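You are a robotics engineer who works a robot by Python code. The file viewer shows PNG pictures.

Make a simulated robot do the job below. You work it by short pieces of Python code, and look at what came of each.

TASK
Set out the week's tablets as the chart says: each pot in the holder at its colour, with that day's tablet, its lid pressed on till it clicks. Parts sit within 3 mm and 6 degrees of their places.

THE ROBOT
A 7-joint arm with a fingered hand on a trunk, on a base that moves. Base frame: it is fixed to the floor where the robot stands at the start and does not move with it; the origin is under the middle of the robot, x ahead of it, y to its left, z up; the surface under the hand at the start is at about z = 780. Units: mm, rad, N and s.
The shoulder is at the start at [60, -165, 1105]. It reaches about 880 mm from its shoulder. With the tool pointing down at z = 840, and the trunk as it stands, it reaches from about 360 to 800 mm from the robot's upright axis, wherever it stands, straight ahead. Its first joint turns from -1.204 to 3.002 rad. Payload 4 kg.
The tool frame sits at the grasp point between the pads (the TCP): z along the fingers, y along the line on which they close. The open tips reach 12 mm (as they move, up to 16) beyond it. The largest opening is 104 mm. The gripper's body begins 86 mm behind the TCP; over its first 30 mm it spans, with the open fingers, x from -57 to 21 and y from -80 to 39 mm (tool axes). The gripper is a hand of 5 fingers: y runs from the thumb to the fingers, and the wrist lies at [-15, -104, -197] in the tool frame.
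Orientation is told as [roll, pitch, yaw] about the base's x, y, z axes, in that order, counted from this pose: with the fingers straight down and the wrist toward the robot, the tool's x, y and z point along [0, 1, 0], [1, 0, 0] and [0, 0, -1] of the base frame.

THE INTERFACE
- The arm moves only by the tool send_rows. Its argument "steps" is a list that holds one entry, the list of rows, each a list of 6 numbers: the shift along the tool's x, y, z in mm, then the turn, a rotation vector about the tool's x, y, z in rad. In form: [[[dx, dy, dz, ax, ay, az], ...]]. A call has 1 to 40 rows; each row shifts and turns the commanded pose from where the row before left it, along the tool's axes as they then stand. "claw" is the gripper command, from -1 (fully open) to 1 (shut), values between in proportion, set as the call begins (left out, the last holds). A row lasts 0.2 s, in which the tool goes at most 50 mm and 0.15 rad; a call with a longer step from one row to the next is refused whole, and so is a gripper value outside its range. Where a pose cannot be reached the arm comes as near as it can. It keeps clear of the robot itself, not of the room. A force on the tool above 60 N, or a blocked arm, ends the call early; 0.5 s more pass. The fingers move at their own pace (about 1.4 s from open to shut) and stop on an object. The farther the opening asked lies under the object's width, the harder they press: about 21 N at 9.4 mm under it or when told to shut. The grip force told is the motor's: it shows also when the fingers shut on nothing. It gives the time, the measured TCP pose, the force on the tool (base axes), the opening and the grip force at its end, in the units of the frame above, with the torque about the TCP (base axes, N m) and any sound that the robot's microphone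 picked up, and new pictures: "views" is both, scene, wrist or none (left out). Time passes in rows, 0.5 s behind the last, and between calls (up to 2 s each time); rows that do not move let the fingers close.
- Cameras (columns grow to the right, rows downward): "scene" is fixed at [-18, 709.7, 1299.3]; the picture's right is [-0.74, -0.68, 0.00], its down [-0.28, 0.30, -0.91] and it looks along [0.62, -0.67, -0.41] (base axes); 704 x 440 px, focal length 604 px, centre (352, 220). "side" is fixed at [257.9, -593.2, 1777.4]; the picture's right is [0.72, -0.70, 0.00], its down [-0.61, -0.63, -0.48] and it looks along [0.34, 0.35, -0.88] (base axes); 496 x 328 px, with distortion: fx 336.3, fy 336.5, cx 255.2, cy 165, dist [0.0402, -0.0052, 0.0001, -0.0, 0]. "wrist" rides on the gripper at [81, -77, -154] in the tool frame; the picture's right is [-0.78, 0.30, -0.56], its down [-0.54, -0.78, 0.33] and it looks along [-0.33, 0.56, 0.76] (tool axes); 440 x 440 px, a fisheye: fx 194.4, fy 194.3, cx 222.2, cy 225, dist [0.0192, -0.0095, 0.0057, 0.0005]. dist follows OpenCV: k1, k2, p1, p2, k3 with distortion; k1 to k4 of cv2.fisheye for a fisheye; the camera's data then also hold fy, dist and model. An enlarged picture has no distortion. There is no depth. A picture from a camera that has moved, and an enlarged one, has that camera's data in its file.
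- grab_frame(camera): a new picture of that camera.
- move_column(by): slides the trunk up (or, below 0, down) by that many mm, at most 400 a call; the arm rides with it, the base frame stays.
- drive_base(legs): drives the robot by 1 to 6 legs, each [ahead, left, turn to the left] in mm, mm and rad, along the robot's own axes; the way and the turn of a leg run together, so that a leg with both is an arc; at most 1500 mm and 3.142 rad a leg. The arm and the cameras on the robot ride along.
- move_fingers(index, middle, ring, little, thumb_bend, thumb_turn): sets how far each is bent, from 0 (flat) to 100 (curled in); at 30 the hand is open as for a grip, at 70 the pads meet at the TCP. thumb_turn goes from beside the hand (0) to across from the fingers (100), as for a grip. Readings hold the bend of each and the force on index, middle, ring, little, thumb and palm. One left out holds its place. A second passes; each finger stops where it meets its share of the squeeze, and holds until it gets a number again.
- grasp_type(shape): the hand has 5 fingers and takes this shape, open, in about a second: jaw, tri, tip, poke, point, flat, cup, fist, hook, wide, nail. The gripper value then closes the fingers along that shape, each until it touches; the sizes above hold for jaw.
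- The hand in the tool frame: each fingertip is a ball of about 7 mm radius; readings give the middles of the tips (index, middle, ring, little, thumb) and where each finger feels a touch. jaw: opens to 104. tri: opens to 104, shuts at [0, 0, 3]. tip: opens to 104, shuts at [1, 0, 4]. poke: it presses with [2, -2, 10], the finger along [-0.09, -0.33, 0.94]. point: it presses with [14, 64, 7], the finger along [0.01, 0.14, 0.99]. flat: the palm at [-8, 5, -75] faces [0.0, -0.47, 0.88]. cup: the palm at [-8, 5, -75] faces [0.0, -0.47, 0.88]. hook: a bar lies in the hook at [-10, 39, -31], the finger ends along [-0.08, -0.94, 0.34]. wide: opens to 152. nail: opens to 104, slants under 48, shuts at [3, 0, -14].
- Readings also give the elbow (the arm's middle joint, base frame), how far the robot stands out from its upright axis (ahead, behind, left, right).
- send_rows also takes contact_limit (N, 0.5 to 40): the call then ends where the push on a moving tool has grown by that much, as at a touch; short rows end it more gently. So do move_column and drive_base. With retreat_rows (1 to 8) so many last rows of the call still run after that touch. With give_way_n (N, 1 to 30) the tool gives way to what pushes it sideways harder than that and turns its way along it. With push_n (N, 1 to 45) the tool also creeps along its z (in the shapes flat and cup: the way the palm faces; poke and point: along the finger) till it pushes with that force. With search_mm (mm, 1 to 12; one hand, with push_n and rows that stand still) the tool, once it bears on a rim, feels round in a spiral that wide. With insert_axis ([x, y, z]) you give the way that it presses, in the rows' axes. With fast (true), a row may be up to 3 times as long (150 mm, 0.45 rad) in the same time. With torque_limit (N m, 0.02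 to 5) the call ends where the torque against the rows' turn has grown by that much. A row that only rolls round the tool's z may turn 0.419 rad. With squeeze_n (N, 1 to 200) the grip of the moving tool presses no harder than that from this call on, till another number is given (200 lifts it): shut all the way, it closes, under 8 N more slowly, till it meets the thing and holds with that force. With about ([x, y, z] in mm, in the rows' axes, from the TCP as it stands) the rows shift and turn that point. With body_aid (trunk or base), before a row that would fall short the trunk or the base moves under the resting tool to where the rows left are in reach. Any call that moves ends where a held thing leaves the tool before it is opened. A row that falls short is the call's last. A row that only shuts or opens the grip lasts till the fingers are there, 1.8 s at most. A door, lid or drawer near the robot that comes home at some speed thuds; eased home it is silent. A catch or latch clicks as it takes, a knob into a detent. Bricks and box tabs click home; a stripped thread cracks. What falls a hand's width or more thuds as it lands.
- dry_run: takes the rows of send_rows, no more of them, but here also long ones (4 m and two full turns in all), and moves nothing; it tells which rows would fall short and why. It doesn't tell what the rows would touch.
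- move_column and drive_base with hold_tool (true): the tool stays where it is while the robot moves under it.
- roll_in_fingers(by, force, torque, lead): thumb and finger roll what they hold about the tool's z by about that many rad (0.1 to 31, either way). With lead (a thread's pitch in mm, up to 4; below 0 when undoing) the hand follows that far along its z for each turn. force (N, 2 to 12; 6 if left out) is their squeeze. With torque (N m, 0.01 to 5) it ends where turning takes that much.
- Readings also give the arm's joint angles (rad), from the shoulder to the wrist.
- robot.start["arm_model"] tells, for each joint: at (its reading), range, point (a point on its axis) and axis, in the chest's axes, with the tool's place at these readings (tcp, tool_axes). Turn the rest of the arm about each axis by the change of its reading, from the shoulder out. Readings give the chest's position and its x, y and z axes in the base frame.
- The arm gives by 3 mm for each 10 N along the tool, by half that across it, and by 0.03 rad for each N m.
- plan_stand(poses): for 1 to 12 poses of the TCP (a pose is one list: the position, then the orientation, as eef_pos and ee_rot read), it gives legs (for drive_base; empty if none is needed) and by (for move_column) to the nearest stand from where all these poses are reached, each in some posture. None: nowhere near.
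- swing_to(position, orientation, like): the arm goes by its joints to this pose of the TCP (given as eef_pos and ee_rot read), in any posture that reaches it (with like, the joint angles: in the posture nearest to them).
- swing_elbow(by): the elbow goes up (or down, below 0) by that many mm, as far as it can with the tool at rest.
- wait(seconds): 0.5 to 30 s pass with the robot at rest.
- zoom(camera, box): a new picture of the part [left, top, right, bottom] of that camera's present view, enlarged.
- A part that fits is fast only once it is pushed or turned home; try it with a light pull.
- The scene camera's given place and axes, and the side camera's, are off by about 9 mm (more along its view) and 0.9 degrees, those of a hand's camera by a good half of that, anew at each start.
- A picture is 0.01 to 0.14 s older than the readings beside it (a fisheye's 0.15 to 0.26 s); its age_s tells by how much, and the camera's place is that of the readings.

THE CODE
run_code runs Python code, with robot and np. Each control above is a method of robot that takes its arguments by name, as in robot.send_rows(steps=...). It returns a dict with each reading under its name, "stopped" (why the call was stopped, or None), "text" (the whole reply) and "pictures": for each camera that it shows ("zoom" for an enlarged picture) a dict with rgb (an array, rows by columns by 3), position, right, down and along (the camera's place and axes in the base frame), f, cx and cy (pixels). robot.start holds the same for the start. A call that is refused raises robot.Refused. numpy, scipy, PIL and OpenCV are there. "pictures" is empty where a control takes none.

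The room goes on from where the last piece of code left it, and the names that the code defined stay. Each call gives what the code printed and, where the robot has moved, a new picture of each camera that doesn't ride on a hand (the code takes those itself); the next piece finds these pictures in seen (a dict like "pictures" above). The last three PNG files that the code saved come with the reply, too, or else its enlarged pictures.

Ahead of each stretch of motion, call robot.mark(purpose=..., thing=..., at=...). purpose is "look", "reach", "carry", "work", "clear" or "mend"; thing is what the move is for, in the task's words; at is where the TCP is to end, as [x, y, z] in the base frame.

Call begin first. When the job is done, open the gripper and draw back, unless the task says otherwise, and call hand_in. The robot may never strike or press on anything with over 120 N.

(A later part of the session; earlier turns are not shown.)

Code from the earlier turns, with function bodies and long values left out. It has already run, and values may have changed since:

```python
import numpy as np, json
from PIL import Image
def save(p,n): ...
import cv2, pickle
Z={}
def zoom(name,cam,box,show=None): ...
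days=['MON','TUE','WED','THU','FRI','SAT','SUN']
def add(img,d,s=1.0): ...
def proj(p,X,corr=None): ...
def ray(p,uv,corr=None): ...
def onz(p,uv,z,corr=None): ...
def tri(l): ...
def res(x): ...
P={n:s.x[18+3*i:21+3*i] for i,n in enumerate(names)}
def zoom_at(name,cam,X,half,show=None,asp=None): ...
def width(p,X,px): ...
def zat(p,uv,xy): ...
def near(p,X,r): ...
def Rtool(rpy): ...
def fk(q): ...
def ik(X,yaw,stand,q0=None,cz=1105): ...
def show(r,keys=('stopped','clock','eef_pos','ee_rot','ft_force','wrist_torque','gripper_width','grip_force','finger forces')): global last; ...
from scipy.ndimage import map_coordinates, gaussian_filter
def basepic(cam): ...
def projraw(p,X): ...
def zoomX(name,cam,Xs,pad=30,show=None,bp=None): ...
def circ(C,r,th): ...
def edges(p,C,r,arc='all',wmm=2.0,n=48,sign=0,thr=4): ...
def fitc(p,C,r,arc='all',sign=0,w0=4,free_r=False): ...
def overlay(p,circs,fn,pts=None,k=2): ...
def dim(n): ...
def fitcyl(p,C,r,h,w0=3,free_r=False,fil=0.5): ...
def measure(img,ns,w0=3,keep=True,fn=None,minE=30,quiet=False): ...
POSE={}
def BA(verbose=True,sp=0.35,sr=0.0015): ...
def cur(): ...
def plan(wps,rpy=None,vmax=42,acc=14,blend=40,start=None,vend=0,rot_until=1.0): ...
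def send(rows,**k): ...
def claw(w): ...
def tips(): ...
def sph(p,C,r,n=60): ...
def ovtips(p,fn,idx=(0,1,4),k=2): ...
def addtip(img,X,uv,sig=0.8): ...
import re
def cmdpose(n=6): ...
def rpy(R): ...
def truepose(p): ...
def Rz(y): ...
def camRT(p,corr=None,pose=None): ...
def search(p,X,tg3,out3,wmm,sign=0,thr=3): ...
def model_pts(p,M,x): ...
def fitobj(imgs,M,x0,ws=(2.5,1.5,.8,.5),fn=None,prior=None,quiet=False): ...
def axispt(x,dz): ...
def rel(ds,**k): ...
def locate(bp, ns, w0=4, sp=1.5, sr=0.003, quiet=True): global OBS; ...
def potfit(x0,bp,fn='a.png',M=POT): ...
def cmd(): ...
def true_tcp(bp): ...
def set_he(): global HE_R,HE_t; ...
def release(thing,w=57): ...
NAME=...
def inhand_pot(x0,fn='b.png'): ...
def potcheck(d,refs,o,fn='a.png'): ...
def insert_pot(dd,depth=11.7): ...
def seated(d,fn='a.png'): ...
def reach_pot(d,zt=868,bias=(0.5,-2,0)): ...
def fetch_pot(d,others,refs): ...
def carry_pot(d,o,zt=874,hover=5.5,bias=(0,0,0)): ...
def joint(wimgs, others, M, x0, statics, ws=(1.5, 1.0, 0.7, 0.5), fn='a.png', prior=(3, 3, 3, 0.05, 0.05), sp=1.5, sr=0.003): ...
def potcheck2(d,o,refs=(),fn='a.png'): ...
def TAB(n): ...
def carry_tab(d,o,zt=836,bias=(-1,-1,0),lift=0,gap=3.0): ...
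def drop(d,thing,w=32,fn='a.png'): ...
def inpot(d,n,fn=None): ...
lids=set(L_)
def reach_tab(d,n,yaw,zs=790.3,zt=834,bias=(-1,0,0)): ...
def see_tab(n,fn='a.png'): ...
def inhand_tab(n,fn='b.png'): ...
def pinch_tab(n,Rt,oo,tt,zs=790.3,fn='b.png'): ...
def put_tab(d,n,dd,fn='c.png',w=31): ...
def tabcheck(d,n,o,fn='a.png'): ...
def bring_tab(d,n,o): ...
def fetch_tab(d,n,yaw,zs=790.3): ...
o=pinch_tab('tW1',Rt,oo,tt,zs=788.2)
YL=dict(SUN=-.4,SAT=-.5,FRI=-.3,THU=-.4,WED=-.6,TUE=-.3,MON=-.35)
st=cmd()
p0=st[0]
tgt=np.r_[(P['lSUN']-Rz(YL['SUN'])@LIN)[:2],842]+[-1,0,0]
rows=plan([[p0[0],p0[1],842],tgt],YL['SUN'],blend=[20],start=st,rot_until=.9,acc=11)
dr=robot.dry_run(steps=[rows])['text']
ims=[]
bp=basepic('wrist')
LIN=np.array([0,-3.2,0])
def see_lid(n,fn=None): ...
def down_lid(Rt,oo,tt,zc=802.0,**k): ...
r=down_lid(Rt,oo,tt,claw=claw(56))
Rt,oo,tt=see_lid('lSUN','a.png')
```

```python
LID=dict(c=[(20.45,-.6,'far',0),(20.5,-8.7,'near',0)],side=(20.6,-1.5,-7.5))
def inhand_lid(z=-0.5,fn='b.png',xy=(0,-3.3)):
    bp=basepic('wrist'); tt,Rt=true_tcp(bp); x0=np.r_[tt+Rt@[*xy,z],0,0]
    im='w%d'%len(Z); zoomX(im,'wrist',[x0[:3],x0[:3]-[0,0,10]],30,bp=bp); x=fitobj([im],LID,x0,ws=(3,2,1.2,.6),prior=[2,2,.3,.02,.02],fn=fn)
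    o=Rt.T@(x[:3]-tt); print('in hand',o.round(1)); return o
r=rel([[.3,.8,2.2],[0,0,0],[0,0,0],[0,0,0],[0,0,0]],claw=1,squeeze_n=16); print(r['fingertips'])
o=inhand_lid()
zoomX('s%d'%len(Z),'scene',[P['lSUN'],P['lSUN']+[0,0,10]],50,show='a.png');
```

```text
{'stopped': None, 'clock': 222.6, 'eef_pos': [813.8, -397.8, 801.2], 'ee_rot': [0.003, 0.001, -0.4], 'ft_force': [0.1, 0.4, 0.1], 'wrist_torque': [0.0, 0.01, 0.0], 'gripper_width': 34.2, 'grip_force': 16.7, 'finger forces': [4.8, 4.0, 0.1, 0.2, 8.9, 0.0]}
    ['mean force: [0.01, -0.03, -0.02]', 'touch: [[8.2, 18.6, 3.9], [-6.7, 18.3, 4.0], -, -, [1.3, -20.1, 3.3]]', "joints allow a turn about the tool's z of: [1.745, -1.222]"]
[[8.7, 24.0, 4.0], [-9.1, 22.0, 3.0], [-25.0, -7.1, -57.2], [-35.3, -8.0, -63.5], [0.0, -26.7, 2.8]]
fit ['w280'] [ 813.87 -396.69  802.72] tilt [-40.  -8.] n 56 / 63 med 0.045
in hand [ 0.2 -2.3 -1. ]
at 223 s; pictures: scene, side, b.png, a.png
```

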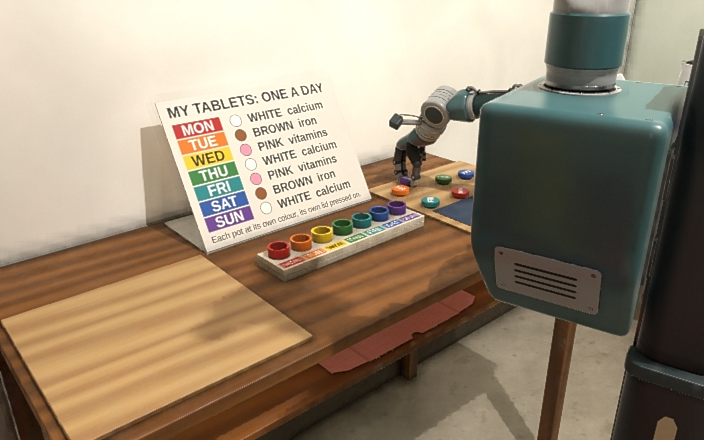

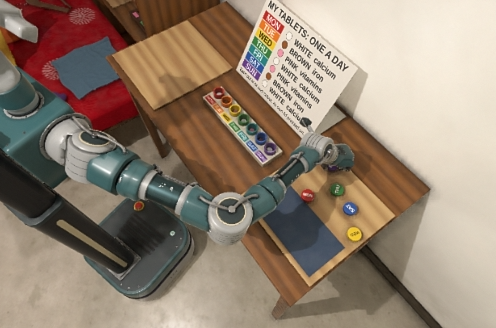

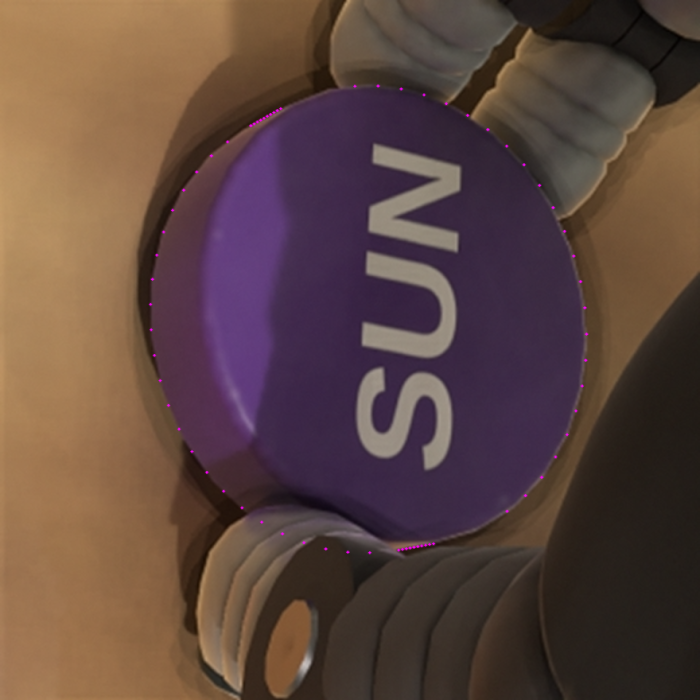

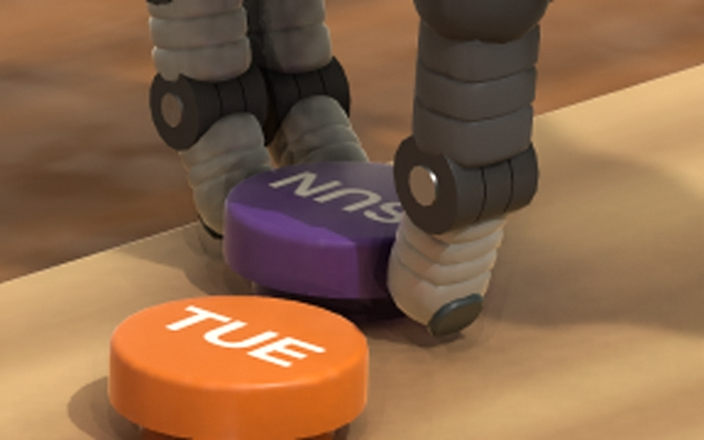

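```python
def calib_lid(ims):
    for im,n in ims:
        p=Z[im]; x=fitobj([im],LID,np.r_[P[n],0,0],ws=(2,1.2,.6),prior=[2,2,.01,1e-4,1e-4],quiet=True)
        Rm,G=model_pts(p,LID,x); out=[]
        for L,tg,o_,sign in G:
            X=L+x[:3]; E=search(p,X,tg,o_,.8,sign); i=E[:,0].astype(int)
            rr=((E[:,1:3]-proj(p,X[i]))*E[:,3:5]).sum(1)/E[:,5]; out.append(rr)
        print(im,n,(x[:3]-P[n]).round(2),[[round(float(np.median(c)),2) for c in np.array_split(r_,3) if len(c)] for r_ in out[:2]],[round(float(np.median(r_)),2) for r_ in out[2:] if len(r_)])
        fitobj([im],LID,x,ws=(.8,.6),prior=[2,2,.3,.05,.05])
zoomX('sl_a','scene',[P['lFRI']],32); zoomX('sl_b','scene',[P['lTUE']],32)
calib_lid([('w278','lSUN'),('w274','lSUN'),('sl_a','lFRI'),('sl_b','lTUE')])
p=Z['sl_a']; x=fitobj(['sl_a'],LID,np.r_[P['lFRI'],0,0],ws=(2,1.2,.6),prior=[2,2,.01,1e-4,1e-4])
overlay(p,[(x[:3]-[0,0,.6],20.45),(x[:3]-[0,0,8.7],20.5),(x[:3]-[0,0,14.4],15)],'a.png');
```

```text
w278 lSUN [-0.1   0.09  0.  ] [[0.19, 0.45, 0.19], [0.02, 0.08, 0.04]] [-0.07, -0.07]
fit ['w278'] [ 811.77 -396.22  802.63] tilt [-37. -16.] n 62 / 67 med 0.046
w274 lSUN [-0.02 -0.03  0.  ] [[0.04, 0.28, 0.13], [0.03, 0.1, 0.03]] [-0.05, -0.07]
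fit ['w274'] [ 811.81 -396.32  802.51] tilt [-34. -18.] n 62 / 62 med 0.039
sl_a lFRI [-0.07  0.22 -0.  ] [[0.27, -0.5, 0.3], [-0.13, -0.01, 0.07]] [-0.11, -0.49]
fit ['sl_a'] [ 692.25 -320.67  802.5 ] tilt [12. -2.] n 41 / 48 med 0.045
sl_b lTUE [-0.38  0.2  -0.  ] [[0.55, 0.01, 0.15], [0.01, 0.04, -0.02]] [-0.0, -0.31]
fit ['sl_b'] [ 787.38 -334.08  802.6 ] tilt [-9. -6.] n 39 / 51 med 0.03
fit ['sl_a'] [ 692.26 -320.77  802.59] tilt [ 0. -0.] n 36 / 49 med 0.093
at 223 s; pictures: a.png
```

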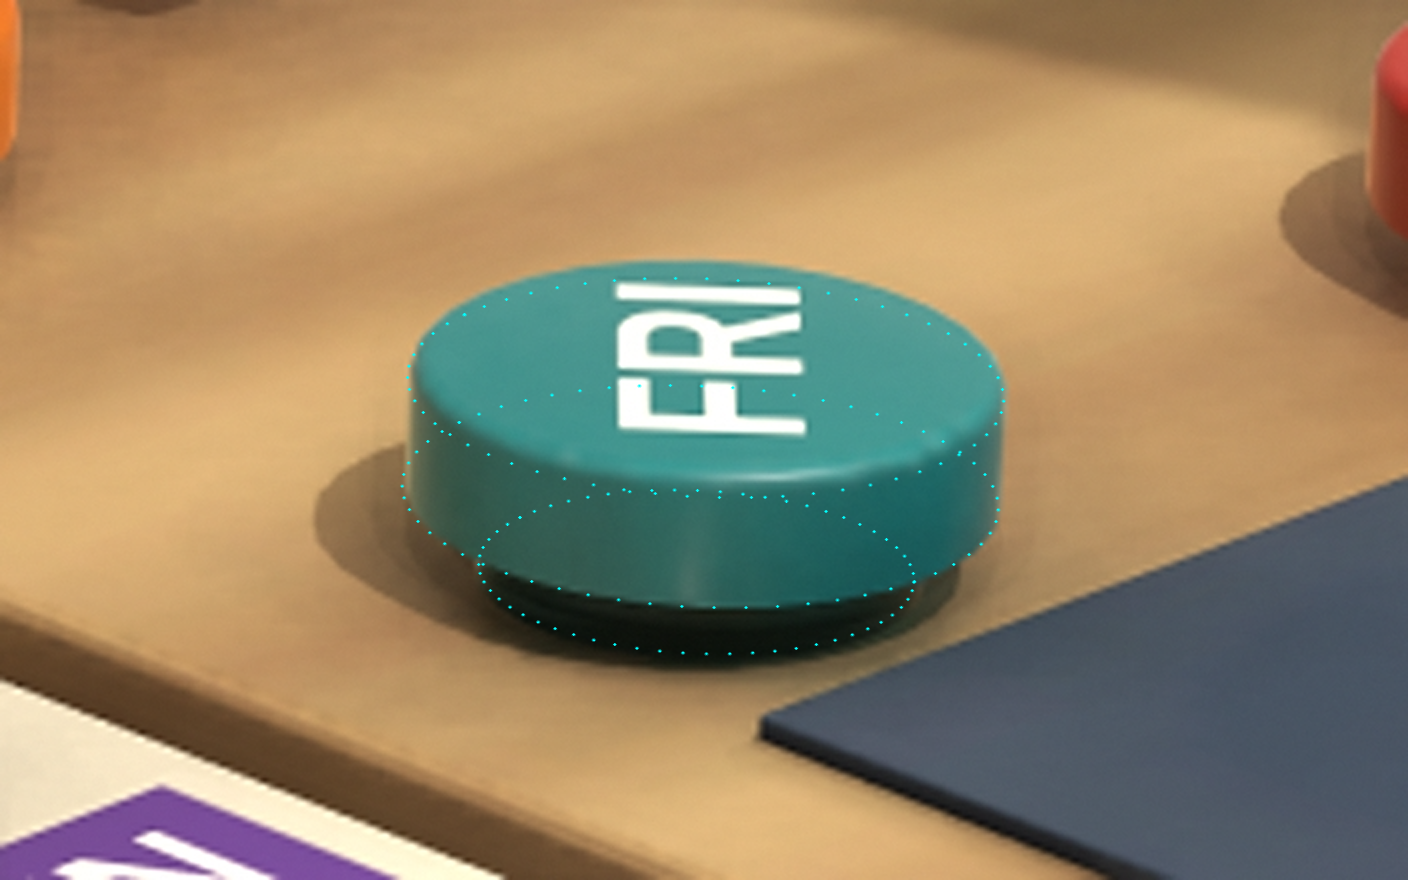

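```python
_model_pts0=model_pts
def model_pts(p,M,x):
    Rm,G=_model_pts0(p,M,x)
    if 'fillet' in M:
        r,z,f=M['fillet']; R,t=camRT(p); tl=Rm.T@(t-x[:3]); a0=np.arctan2(tl[1],tl[0]); th=a0+np.pi+np.linspace(-1.45,1.45,30)
        o=np.stack([np.cos(th),np.sin(th),0*th],1); tg=np.stack([-o[:,1],o[:,0],0*th],1); C=o*r+[0,0,z]
        nrm=np.cross(tg,C-tl); nrm/=np.linalg.norm(nrm,axis=1)[:,None]; nrm*=np.sign((nrm*(o+[0,0,1])).sum(1))[:,None]
        G=[(C+f*nrm,tg,nrm,0)]+G
    return Rm,G
LID=dict(fillet=(19.1,-.4,1.5),c=[(20.52,-8.7,'near',0)],side=(20.55,-1.5,-7.5))
calib_lid([('w278','lSUN'),('w274','lSUN'),('sl_a','lFRI'),('sl_b','lTUE')])
o=inhand_lid(-1)
YK=-0.12
def carry_lid(d,o,zt=862,hover=4.5,bias=(-1.5,0,0),lift=26):
    st=cmd(); p0=st[0]
    tgt=P['q'+d]+[0,0,14.4+hover]-Rz(YK)@o+bias
    rows=plan([[p0[0],p0[1],zt],[tgt[0],tgt[1],zt],tgt],YK,blend=[lift,18],start=st,rot_until=.85,acc=10)+[[0]*6]
    dr=robot.dry_run(steps=[rows])['text']; print(len(rows),dr.split('\n')[0]); assert dr.startswith('every row is in reach')
    robot.mark(purpose='carry',thing=NAME[d]+' lid',at=list(map(float,tgt-[0,0,hover+3])))
    r=send(rows); print('aim',tgt); assert not r['stopped']; lids.discard('l'+d)
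def lidcheck(d,o,fn='a.png',rim=True):
    i=days.index(d); refs=['q'+days[j] for j in(i-1,i-2,i-3) if j>=0]
    bp=basepic('wrist'); key=tuple(np.round(bp['position'],1)); POSE[key]=np.zeros(6)
    if len(refs)>1: locate(bp,refs,w0=3)
    tt,Rt=true_tcp(bp); x0=np.r_[tt+Rt@o,0,0]
    k=len(Z); w='w%d'%k; s='s%d'%k; zoomX(w,'wrist',[x0[:3],P['q'+d]-[0,0,8]],30,bp=bp); zoomX(s,'scene',[x0[:3],P['q'+d]-[0,0,10]],36)
    xw=fitobj([w],LID,x0,ws=(2.5,1.5,1,.6),prior=[2,2,.2,.03,.03],quiet=True)
    R,t=camRT(Z[w]); u=(xw[:3]-t)/np.linalg.norm(xw[:3]-t)
    xs=fitobj([s],LID,xw,ws=(3,2,1.2,.6),prior=[.3,.3,.3,.02,.02],quiet=True)
    POSE[key]=POSE[key]+np.r_[xs[:3]-xw[:3],0,0,0]
    st=[(w,P['q'+d],19.9,(-1.1,.9),0),(w,P['q'+d],16.33,(-1.0,.8),1)] if rim else []
    for n in refs[:2]:
        im='w%d%s'%(k,n); zoomX(im,'wrist',[P[n]],28,bp=bp); st.append((im,P[n],16.33,None,1))
    x=joint([w],[s],LID,xs,st,ws=(1.6,1.1,.8,.5),fn=fn); tt,Rt=true_tcp(bp)
    dd=axispt(x,-14.4)-P['q'+d]; print('  true tcp',tt.round(1),(rpy(Rt)*1e3).round(),'plug bottom - mouth',dd.round(2),'in hand',(Rt.T@(x[:3]-tt)).round(1)); return x,dd
carry_lid('SUN',o+[0,.7,0])
x,dd=lidcheck('SUN',o+[0,.7,0])
```

```text
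w278 lSUN [-0.14  0.19 -0.  ] [[-0.09, -0.06, -0.13], [-0.05, -0.01, -0.08]] [-0.03, -0.04]
fit ['w278'] [ 811.87 -396.46  802.09] tilt [-3. -0.] n 67 / 73 med 0.034
w274 lSUN [-0.1   0.09 -0.  ] [[-0.3, -0.08, -0.13], [-0.07, -0.04, -0.1]] [-0.07, -0.02]
fit ['w274'] [ 811.97 -396.61  801.86] tilt [-3.  3.] n 68 / 73 med 0.043
sl_a lFRI [-0.23  0.06 -0.  ] [[-0.07, 0.01, -0.03], [-0.01, 0.0, -0.01]] [-0.28, -0.25]
fit ['sl_a'] [ 699.39 -331.52  797.44] tilt [-9. -6.] n 72 / 74 med 0.028
sl_b lTUE [-0.36  0.09 -0.  ] [[-0.01, 0.04, -0.01], [0.05, 0.06, -0.01]] [-0.0, -0.22]
fit ['sl_b'] [ 787.35 -334.09  802.5 ] tilt [-3. -1.] n 68 / 74 med 0.028
fit ['w284'] [ 813.93 -396.89  802.24] tilt [-1.  3.] n 61 / 66 med 0.035
in hand [-0.  -2.2 -0.5]
12 every row is in reach
{'stopped': None, 'clock': 225.3, 'eef_pos': [704.5, -216.3, 840.6], 'ee_rot': [0.002, 0.001, -0.118], 'ft_force': [0.8, 0.2, 0.2], 'wrist_torque': [0.01, 0.01, 0.0], 'gripper_width': 32.3, 'grip_force': 15.3, 'finger forces': [7.9, 6.3, 0.1, 0.0, 14.4, 0.0]}
    ['touch: [[7.7, 18.8, 3.8], [-7.1, 16.6, 4.2], -, -, [1.1, -19.5, 2.6]]', "joints allow a turn about the tool's z of: [2.269, -3.491]"]
aim [ 704.562 -215.617  840.265]
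view ['qSAT', 'qFRI', 'qTHU'] [ 0.02  1.45 -0.96] [  5.3  -0.1 -10.2] cost 14.3
joint [ 702.36 -212.97  840.4 ] tilt [-46. -63.] n 172 / 202 static 102 / 106 med 0.062 view [-0.5  3.5 -1.8] [ -0.1  -5.5 -25.6]
  true tcp [ 703.  -214.2  839. ] [   0.   -3. -145.] plug bottom - mouth [-1.3   1.8   4.19] in hand [ 1.1 -0.8 -1.4]
at 225 s; pictures: scene, side, b.png, a.png
```

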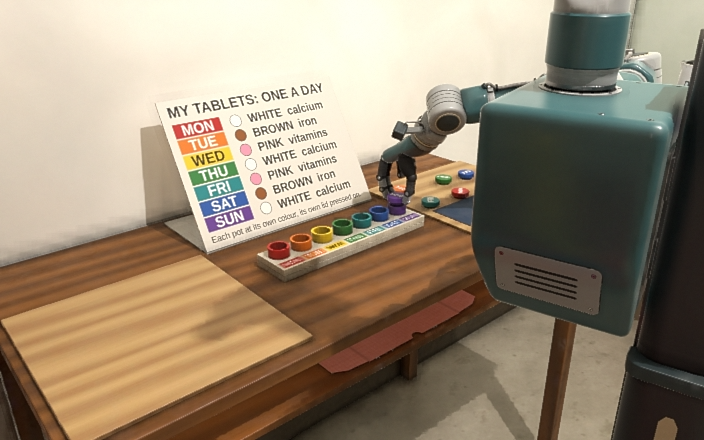

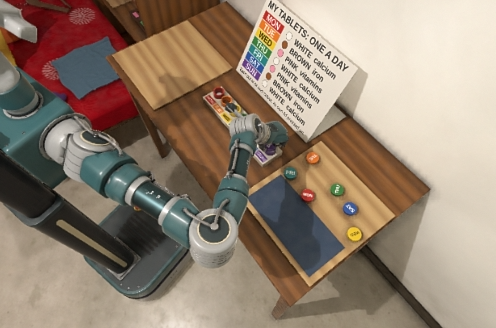

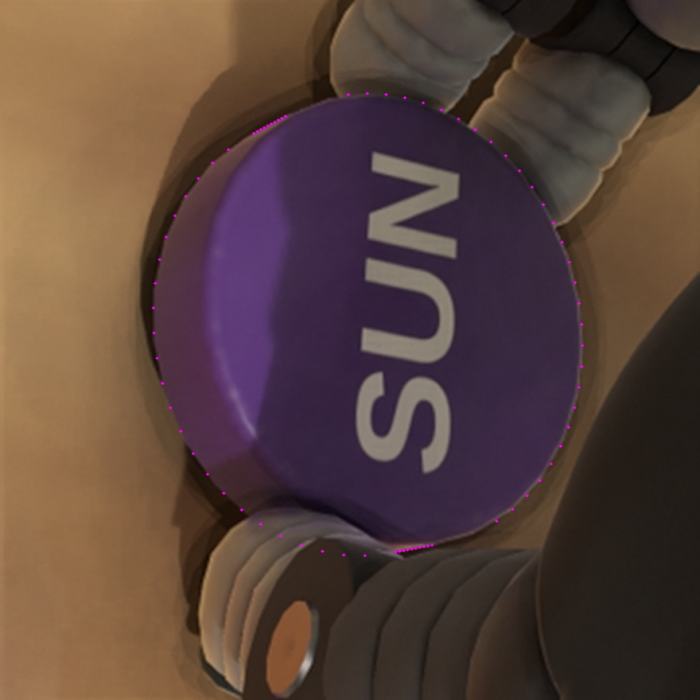

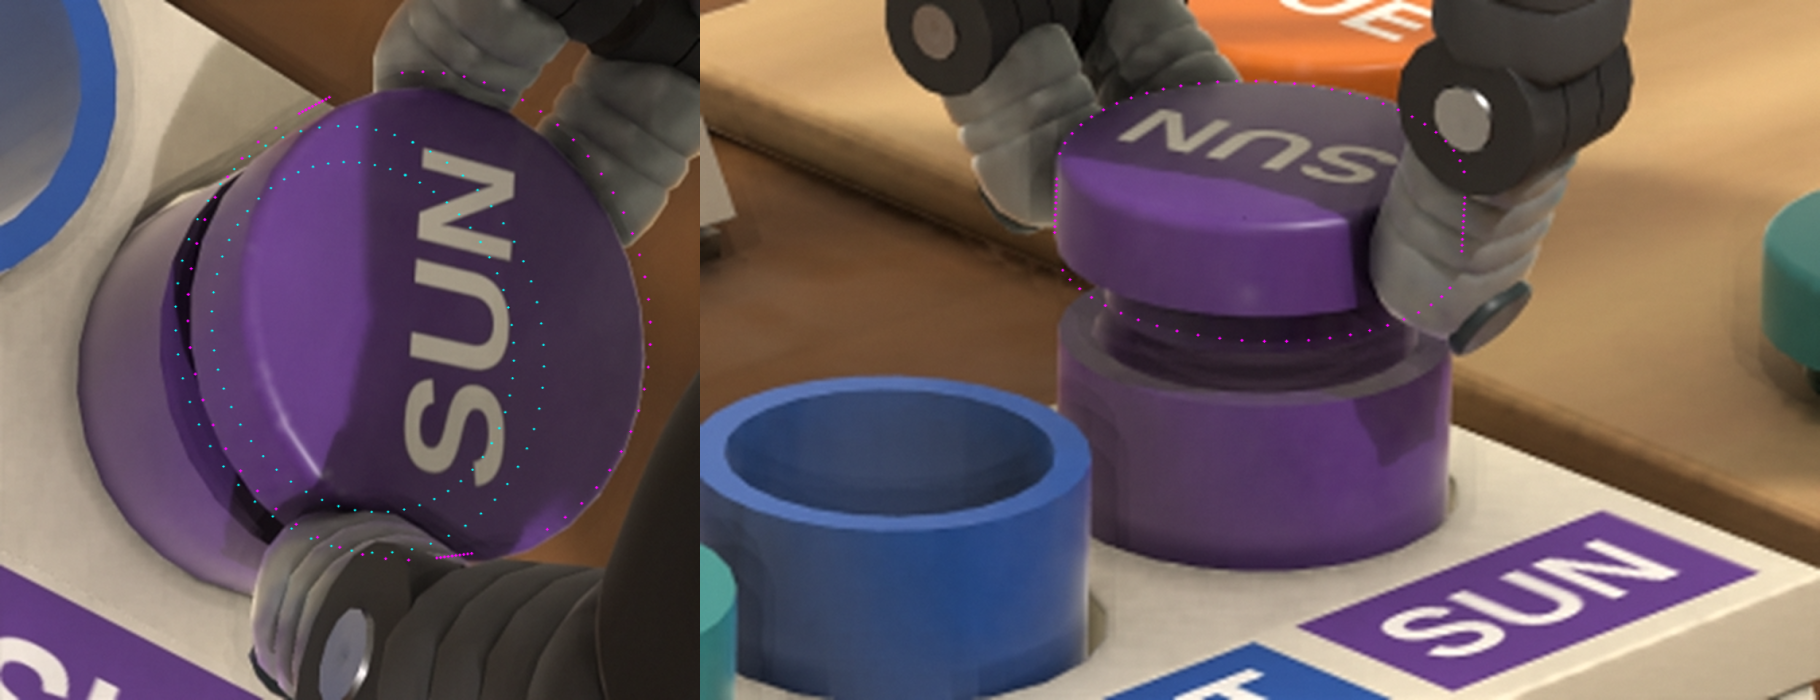

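```python
def gscore(p,M,x,cap=12):
    if 'blur2' not in p: p['blur2']=gaussian_filter(p['rgb'].astype(float),(1.2,1.2,0))
    Rm,G=model_pts(p,M,x); L=np.concatenate([g[0] for g in G]);tg=np.concatenate([g[1] for g in G])
    X=L@Rm.T+x[:3]; uv=proj(p,X); t=proj(p,X+.2*tg@Rm.T)-uv; t/=np.linalg.norm(t,axis=1)[:,None]; nn=np.c_[t[:,1],-t[:,0]]
    R,tc=camRT(p); ppm=p['f']/((x[:3]-tc)@R[:,2]); im=p['blur2']
    def at(sh):
        a=uv+sh+1.5*nn-.5;b=uv+sh-1.5*nn-.5
        dif=np.stack([map_coordinates(im[...,c],[a[:,1],a[:,0]],order=1,mode='nearest')-map_coordinates(im[...,c],[b[:,1],b[:,0]],order=1,mode='nearest') for c in range(3)],1)
        return np.minimum(np.linalg.norm(dif,axis=1),cap).mean()
    return at,ppm
def grid(im,M,x,rad=3.5,plane=None):
    p=Z[im]; at,ppm=gscore(p,M,x); g=np.arange(-rad,rad+.01,.25)
    S=np.array([[at(np.array([a,b])*ppm) for a in g] for b in g]); j,i=np.unravel_index(S.argmax(),S.shape)
    uv=proj(p,x[:3])+np.array([g[i],g[j]])*ppm; t,dv=ray(p,uv); y=np.array(x,float)
    y[:3]=t+dv*((x[:3]-t)@dv) if plane is None else t+dv*(x[2]-t[2])/dv[2]
    return y,S.max()
RIM=dict(c=[(16.35,0,'all',1),(19.9,0,'far',0)])
def potnow(d,cams=('scene','side'),fn=None):
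    ims=[]
    for c in cams:
        im='%s%d'%(c,len(Z)); zoomX(im,c,[P['q'+d]],30); ims.append(im)
    x,s=grid(ims[0],RIM,np.r_[P['q'+d],0,0],2,plane=1)
    x=fitobj(ims,RIM,x,ws=(1,.6),prior=[2,2,.02,1e-3,1e-3],fn=fn,quiet=True); print(d,'moved',(x[:3]-P['q'+d]).round(2),'off hole',(x[:2]-P['h'+d][:2]).round(2),round(s,1)); return x[:3]
for d in days[:6]: P['q'+d]=potnow(d,('scene',))
def pothalf(d):
    # a pot whose mouth is hidden by the lid: near rim edge and sides in the scene and wrist pictures
    return dict(c=[(19.9,0,'near',0)],side=(19.9,-2,-14))
bp=basepic('wrist'); key=tuple(np.round(bp['position'],1)); POSE[key]=np.zeros(6); locate(bp,['qSAT','qFRI','qTHU','qWED'],w0=3,quiet=False)
```

```text
MON moved [ 0.05 -0.02  0.  ] off hole [0.2 0.5] 12.0
TUE moved [0.14 0.14 0.  ] off hole [-0.55  1.08] 12.0
WED moved [-0.04 -0.   -0.  ] off hole [0.53 0.17] 12.0
THU moved [-0.1   0.03  0.  ] off hole [ 0.2  -0.56] 12.0
FRI moved [ 0.02  0.03 -0.  ] off hole [-0.48 -0.03] 12.0
SAT moved [ 1.18 -0.46  0.  ] off hole [0.91 0.44] 12.0
v298_qSAT qSAT [-0.08 -1.43] 16.4 48 0.03 
v299_qFRI qFRI [-0.14 -1.33] 16.39 42 0.02 
v300_qTHU qTHU [-0.21 -1.29] 16.39 42 0.03 
v301_qWED qWED [-0.28 -1.19] 16.38 48 0.04 
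view ['qSAT', 'qFRI', 'qTHU', 'qWED'] [ 0.29  1.19 -0.42] [ 1.3 -0.1 -0.8] cost 1.2
at 225 s; pictures: 867_zoom.png, 868_zoom.png, 869_zoom.png
```

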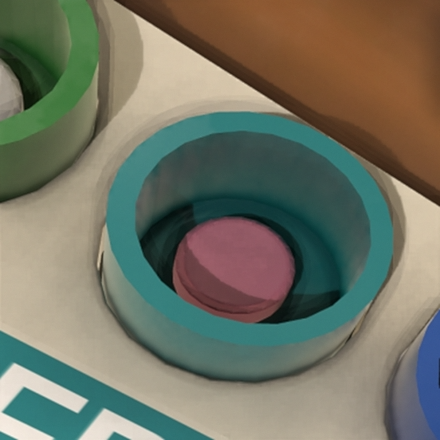

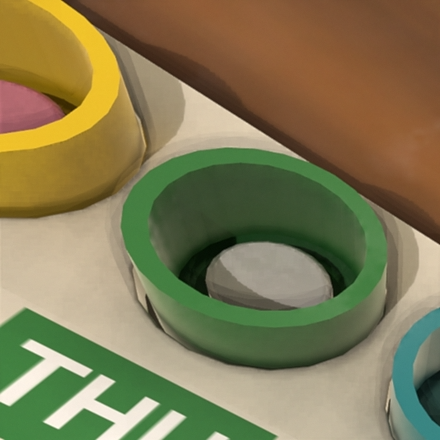

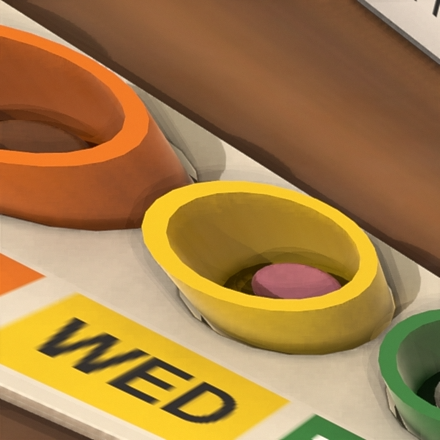

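```python
im=[k for k in Z if re.fullmatch(r'd\d+',k)][-1]
x,s=grid(im,RIM,np.r_[P['qSUN'],0,0],2,plane=1); x=fitobj([im],RIM,x,ws=(1,.6),prior=[2,2,.02,1e-3,1e-3]); print(im,x[:3]-P['qSUN']); P['qSUN']=x[:3]
def lidfit(o,refs,fn='a.png',d=None,rad=3):
    bp=basepic('wrist'); key=tuple(np.round(bp['position'],1)); POSE[key]=np.zeros(6)
    if len(refs)>1: locate(bp,refs,w0=3)
    tt,Rt=true_tcp(bp); x0=np.r_[tt+Rt@o,0,0]
    k=len(Z); w='w%d'%k; s='s%d'%k; zoomX(w,'wrist',[x0[:3],P['q'+d]-[0,0,8]],30,bp=bp); zoomX(s,'scene',[x0[:3],P['q'+d]-[0,0,10]],36)
    xw,sw=grid(w,LID,x0,rad,plane=1); xw=fitobj([w],LID,xw,ws=(.8,.5),prior=[1,1,.1,.02,.02],quiet=True)
    xs,ss=grid(s,LID,np.r_[xw[:3],0,0],rad); xs=fitobj([s],LID,xs,ws=(.8,.5),prior=[.3,.3,.3,.03,.03],quiet=True)
    st=[]
    for n in refs[:2]:
        im='w%d%s'%(k,n); zoomX(im,'wrist',[P[n]],28,bp=bp); st.append((im,P[n],16.35,None,1))
    if len(refs)>1:
        xt=np.r_[tri([(w,proj(Z[w],xw[:3])),(s,proj(Z[s],xs[:3]))]),xs[3:]]
    else:
        POSE[key]=POSE[key]+np.r_[xs[:3]-xw[:3],0,0,0]; xt=xs
        st.append((w,P['q'+d]-[0,0,0],19.9,(-1.1,.9),0))
    print('  wrist',xw[:3].round(1),round(sw,1),'scene',xs[:3].round(1),round(ss,1),'tri',xt[:3].round(1))
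    x=joint([w],[s],LID,xt,st,ws=(.8,.6,.5),fn=None,sr=.0015); tt,Rt=true_tcp(bp)
    ims=[]
    for im in(w,s):
        p=Z[im]; Rm,G=model_pts(p,LID,x); a=overlay(p,[(P['q'+d],19.9)],None,np.concatenate([proj(p,g[0]@Rm.T+x[:3]) for g in G]),2)
        ims.append(cv2.resize(a,(int(a.shape[1]*700/a.shape[0]),700),interpolation=cv2.INTER_AREA))
    if fn: Image.fromarray(np.concatenate(ims,1)).save(fn)
    dd=axispt(x,-14.4)-P['q'+d]; print('  true tcp',tt.round(1),(rpy(Rt)*1e3).round(),'plug bottom - mouth',dd.round(2),'in hand',(Rt.T@(x[:3]-tt)).round(1)); return x,dd
def refs_of(d):
    i=days.index(d); return ['q'+days[j] for j in(i-1,i-2,i-3) if j>=0]
x,dd=lidfit(np.array([0,-1.5,-.5]),refs_of('SUN'),d='SUN')
```

```text
fit ['d269'] [ 704.52 -215.37  821.85] tilt [ 0. -0.] n 55 / 61 med 0.04
d269 [-0.038  0.071  0.   ]
view ['qSAT', 'qFRI', 'qTHU'] [ 0.28  1.13 -0.39] [ 1.6 -0.2 -0.5] cost 1.0
  wrist [ 704.4 -214.9  839. ] 11.0 scene [ 704.6 -215.4  840.5] 9.9 tri [ 703.3 -213.7  841.3]
joint [ 703.53 -214.02  841.19] tilt [-7. 13.] n 196 / 211 static 94 / 95 med 0.047 view [ 0.4  2.3 -0.4] [-3.9  0.7 -3.1]
  true tcp [ 704.9 -214.4  840.4] [  -4.    2. -122.] plug bottom - mouth [-1.18  1.24  4.94] in hand [ 0.2 -1.4 -0.8]
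at 225 s; pictures: a.png
```

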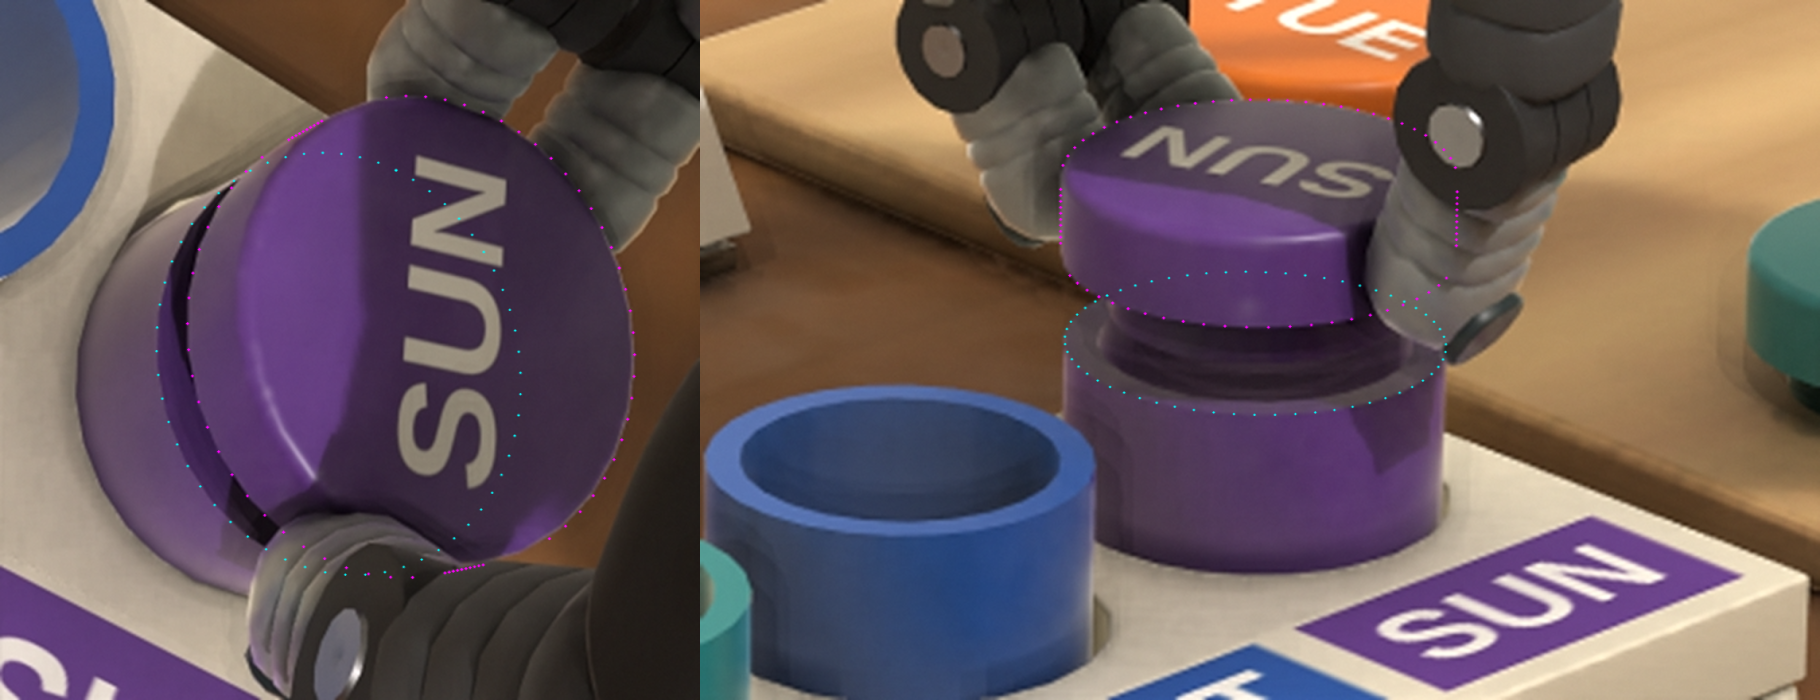

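```python
def enter_lid(dd,lim=5):
    h=dd[2]; a=max(h-1.5,1)
    ds=[[-dd[0]*.75,-dd[1]*.75,-a*.5],[-dd[0]*.25,-dd[1]*.25,-a*.5],[0,0,-(h-a)-.5],[0,0,-2],[0,0,-2],[0,0,-1.5],[0,0,-1.5],[0,0,-1]]
    return rel(ds,contact_limit=lim)
r=enter_lid(dd); print(r['text'])
x,dd=lidfit(np.array([0.2,-1.4,-.8]),refs_of('SUN'),d='SUN',rad=2)
```

```text
{'stopped': "stopped in row 8: the force on the tool changed by as much as was asked; the commanded pose now lies on the row's line, as far along as the tool got", 'clock': 227.5, 'eef_pos': [705.2, -216.9, 831.5], 'ee_rot': [0.002, 0.001, -0.118], 'ft_force': [-0.3, -0.2, 1.4], 'wrist_torque': [0.01, -0.02, -0.01], 'gripper_width': 31.9, 'grip_force': 16.3, 'finger forces': [8.1, 6.9, 0.0, 0.1, 14.8, 0.1]}
    ['touch: [[8.0, 19.2, 3.2], [-7.3, 17.0, 4.1], -, -, [-0.5, -20.4, 2.5]]', "joints allow a turn about the tool's z of: [2.269, -3.491]"]
clock: 227.5
eef_pos: [705.2, -216.9, 831.5]
ee_rot: [0.002, 0.001, -0.118]
ft_force: [-0.3, -0.2, 1.4]
wrist_torque: [0.01, -0.02, -0.01]
gripper_width: 31.9
grip_force: 16.3
shape: tri
bend: [58.0, 59.0, 100.0, 100.0, 58.0, 100.0]
finger forces: [8.1, 6.9, 0.0, 0.1, 14.8, 0.1]
fingertips: [[8.5, 22.4, 4.3], [-9.1, 21.0, 3.3], [-24.7, -4.3, -66.4], [-37.1, -5.9, -70.4], [-1.1, -24.6, 2.8]]
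touch: [[8.0, 19.2, 3.2], [-7.3, 17.0, 4.1], -, -, [-0.5, -20.4, 2.5]]
joint angles: [0.857, 1.546, -1.082, 2.042, 0.913, -0.956, 0.993]
elbow: [340.6, -391.1, 1091.7]
joints allow a turn about the tool's z of: [2.269, -3.491]
trunk travel left (down, up): [-598.0, 312.0]
robot x, y, heading: [175.6, 94.7, 0.153]
stands out: [533.0, 240.0, 240.0, 574.0]
chest position: [179.1, 93.1, 1102.7]
chest axes: [[0.9889, 0.1489, -0.0011], [-0.1489, 0.9888, 0.0037], [0.0016, -0.0035, 1.0]]
stopped in row 8: the force on the tool changed by as much as was asked; the commanded pose now lies on the row's line, as far along as the tool got
view ['qSAT', 'qFRI', 'qTHU'] [-0.36 -0.9  -0.48] [ 0.2  0.3 -0.6] cost 0.7
  wrist [ 705.5 -216.6  831.5] 10.9 scene [ 705.9 -216.5  831.8] 9.8 tri [ 705.5 -216.2  832. ]
joint [ 705.68 -216.31  831.92] tilt [-1. 11.] n 180 / 201 static 88 / 89 med 0.043 view [-0.2 -0.8 -0.4] [-0.2  1.3 -0.3]
  true tcp [ 707.1 -216.5  830.8] [   0.    1. -120.] plug bottom - mouth [ 1.   -0.95 -4.34] in hand [-0.  -1.5 -1.1]
at 228 s; pictures: scene, side, a.png
```

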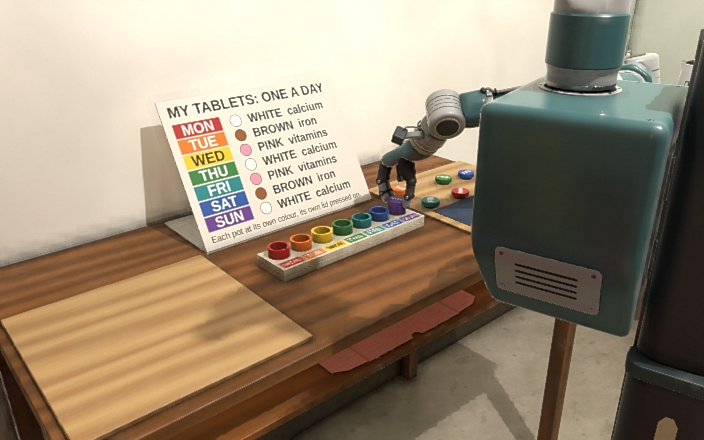

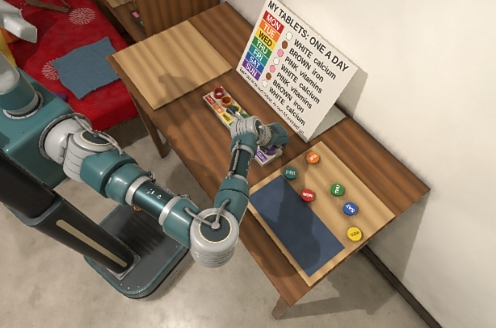

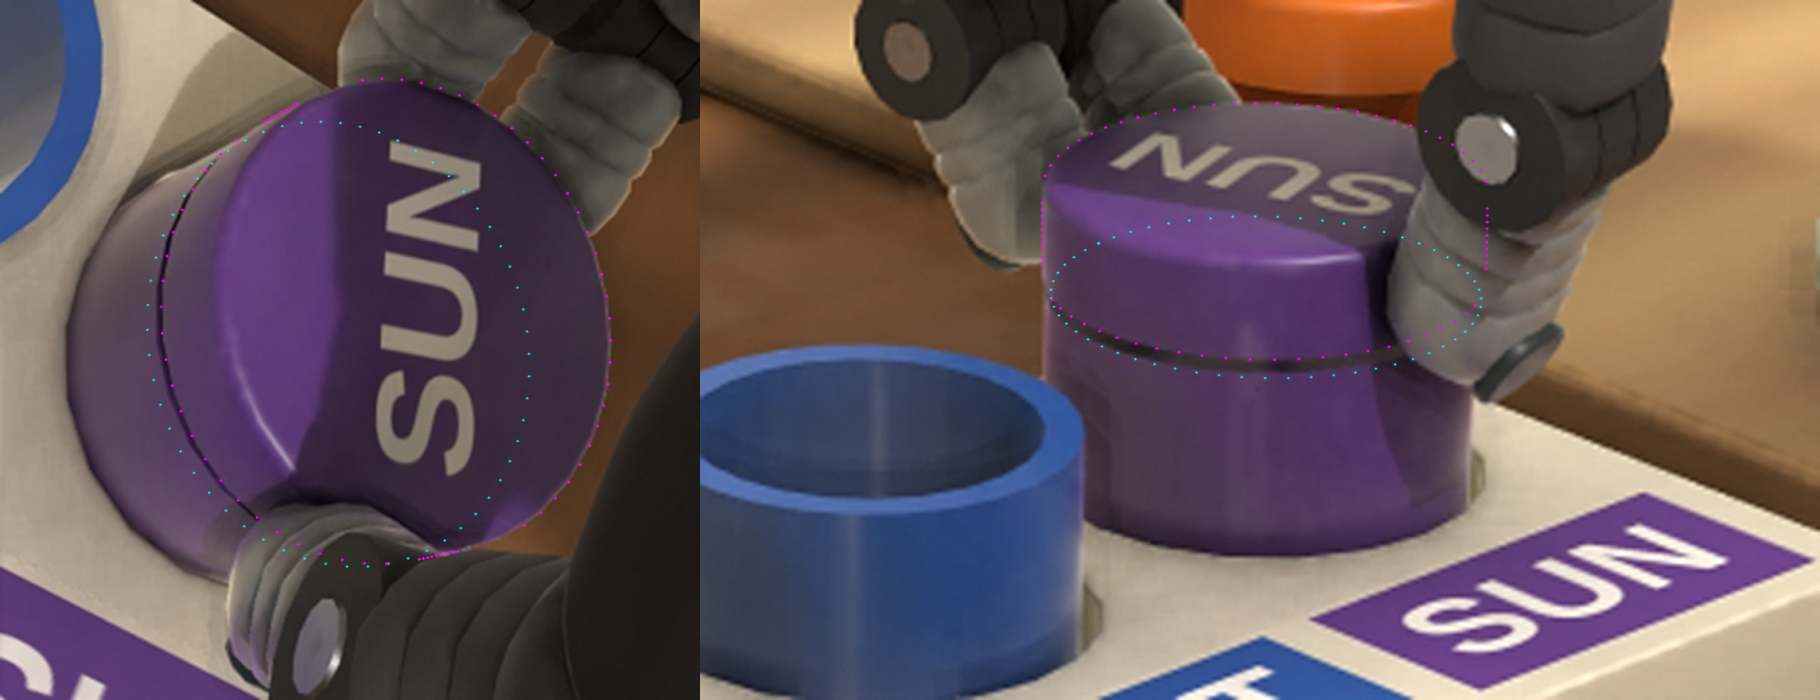

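```python
robot.mark(purpose='work',thing='purple Sunday lid',at=[705.5,-216.5,829.5])
r=rel([[0,0,-1.5]]*6,contact_limit=20); print(r['text'])
x,dd=lidfit(np.array([0,-1.5,-1.5]),refs_of('SUN'),d='SUN',rad=2)
```

```text
{'stopped': None, 'clock': 229.1, 'eef_pos': [706.3, -217.3, 828.3], 'ee_rot': [0.002, -0.006, -0.119], 'ft_force': [-0.6, -0.2, 13.8], 'wrist_torque': [0.02, 0.01, -0.02], 'gripper_width': 32.7, 'grip_force': 16.4, 'finger forces': [9.4, 9.1, 0.1, 0.1, 17.8, 0.0]}
    ['touch: [[8.8, 18.4, 3.9], [-6.6, 16.2, 4.4], -, -, [0.4, -20.8, 3.4]]', "joints allow a turn about the tool's z of: [2.269, -3.491]", 'heard: snap']
clock: 229.1
eef_pos: [706.3, -217.3, 828.3]
ee_rot: [0.002, -0.006, -0.119]
ft_force: [-0.6, -0.2, 13.8]
wrist_torque: [0.02, 0.01, -0.02]
gripper_width: 32.7
grip_force: 16.4
shape: tri
bend: [58.0, 60.0, 100.0, 100.0, 57.0, 100.0]
finger forces: [9.4, 9.1, 0.1, 0.1, 17.8, 0.0]
fingertips: [[8.5, 22.4, 4.3], [-7.9, 21.1, 2.8], [-24.7, -4.3, -66.4], [-37.1, -5.9, -70.4], [-1.1, -24.6, 2.8]]
touch: [[8.8, 18.4, 3.9], [-6.6, 16.2, 4.4], -, -, [0.4, -20.8, 3.4]]
joint angles: [0.848, 1.546, -1.086, 2.039, 0.897, -0.941, 1.002]
elbow: [337.6, -389.9, 1094.0]
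joints allow a turn about the tool's z of: [2.269, -3.491]
trunk travel left (down, up): [-598.0, 312.0]
robot x, y, heading: [175.6, 94.7, 0.153]
stands out: [533.0, 240.0, 240.0, 573.0]
chest position: [178.1, 92.0, 1104.3]
chest axes: [[0.9889, 0.1489, 0.0002], [-0.1489, 0.9889, 0.0028], [0.0002, -0.0028, 1.0]]
heard: snap
view ['qSAT', 'qFRI', 'qTHU'] [-0.21  1.27 -0.24] [0.5 0.2 1.6] cost 0.9
  wrist [ 705.8 -216.1  829.5] 9.6 scene [ 706.  -216.3  830.3] 7.7 tri [ 705.2 -215.4  830.8]
joint [ 705.26 -215.42  830.77] tilt [-5.  1.] n 166 / 185 static 89 / 91 med 0.037 view [0.9 1.5 0.5] [-0.5  7.6  1.3]
  true tcp [ 707.2 -215.8  828.3] [   3.   -1. -119.] plug bottom - mouth [ 0.73 -0.12 -5.48] in hand [ 0.2 -2.  -2.5]
at 229 s; pictures: scene, side, a.png
```

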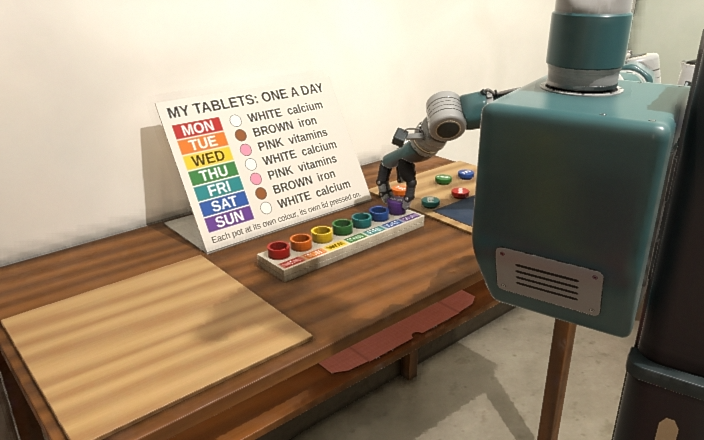

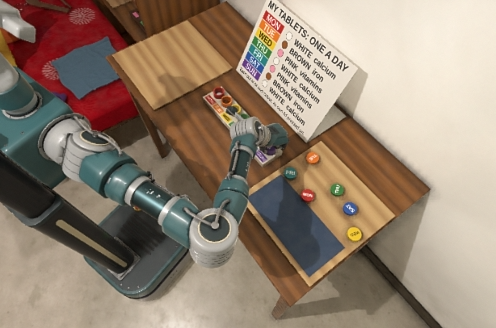

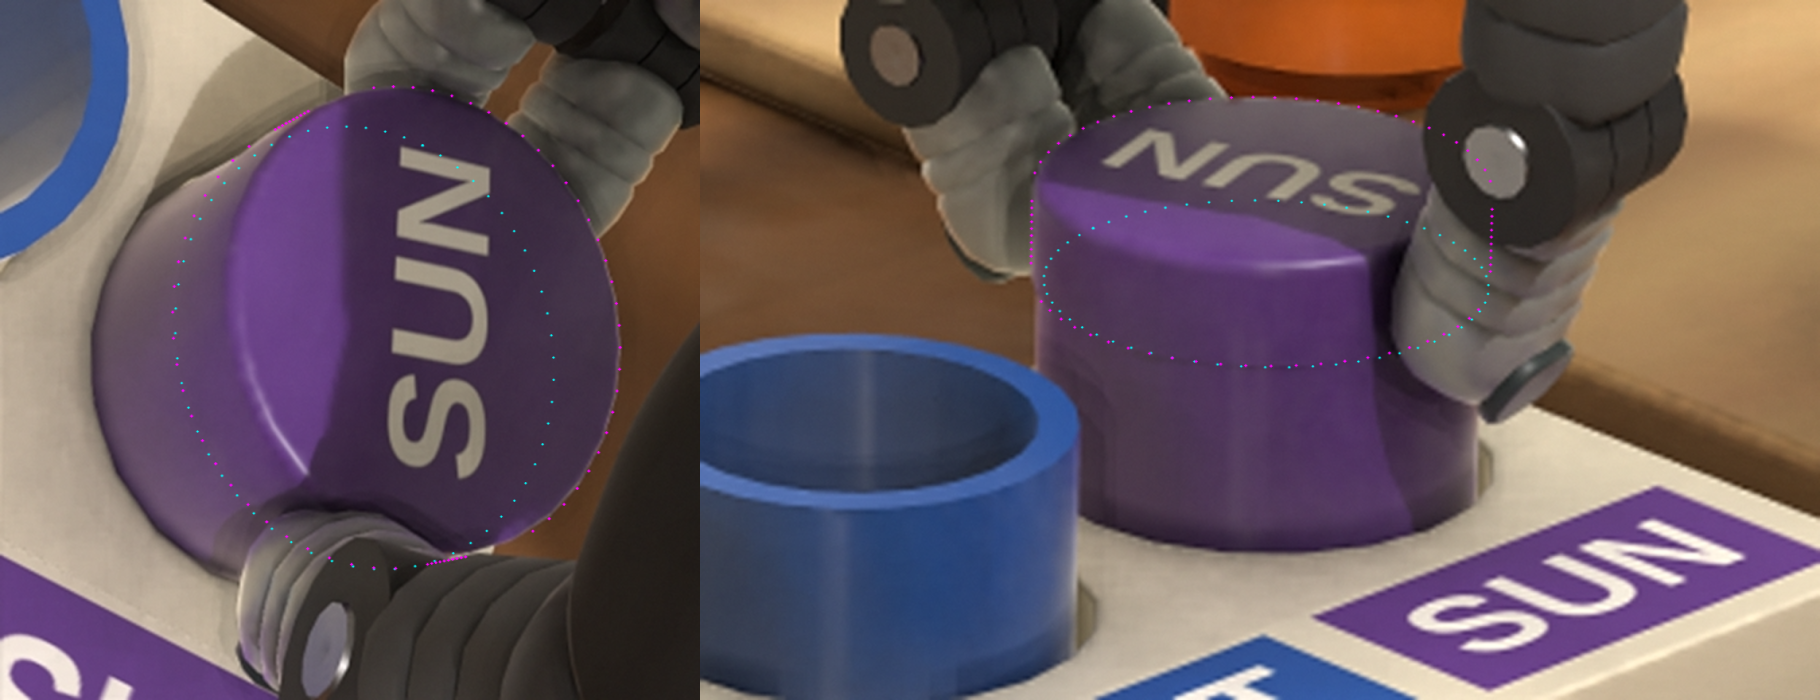

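```python
st=cmd(); print(st[0],last['eef_pos'])
up=(830.0+3)-st[0][2]
r=rel([[0,0,up*.5],[0,0,up*.5],[0,0,0]])
x,dd=lidfit(np.array([0,-1.8,-2]),refs_of('SUN'),d='SUN',rad=2)
```

```text
[ 705.407 -216.657  821.092] [706.3, -217.3, 828.3]
{'stopped': None, 'clock': 230.0, 'eef_pos': [707.3, -216.6, 833.0], 'ee_rot': [0.001, 0.001, -0.118], 'ft_force': [0.1, -0.2, 1.3], 'wrist_torque': [0.0, -0.02, -0.02], 'gripper_width': 32.4, 'grip_force': 16.4, 'finger forces': [8.3, 7.5, 0.0, 0.1, 14.9, 0.0]}
    ['touch: [[8.0, 18.4, 3.1], [-6.9, 16.8, 3.7], -, -, [0.8, -20.4, 3.0]]', "joints allow a turn about the tool's z of: [2.269, -3.491]"]
view ['qSAT', 'qFRI', 'qTHU'] [-1.27  0.23 -0.38] [1.2 0.8 0.1] cost 1.2
  wrist [ 704.9 -215.   832.8] 9.7 scene [ 705.4 -215.4  833.5] 7.9 tri [ 704.4 -214.3  834.1]
joint [ 704.93 -214.86  833.79] tilt [-31.   7.] n 173 / 190 static 93 / 93 med 0.048 view [0.2 0.7 0.6] [-0.9 10.2 -0.6]
  true tcp [ 706.7 -215.7  832.7] [  -1.    9. -120.] plug bottom - mouth [ 0.32  0.05 -2.46] in hand [ 0.6 -1.8 -1.1]
at 230 s; pictures: scene, side, a.png
```

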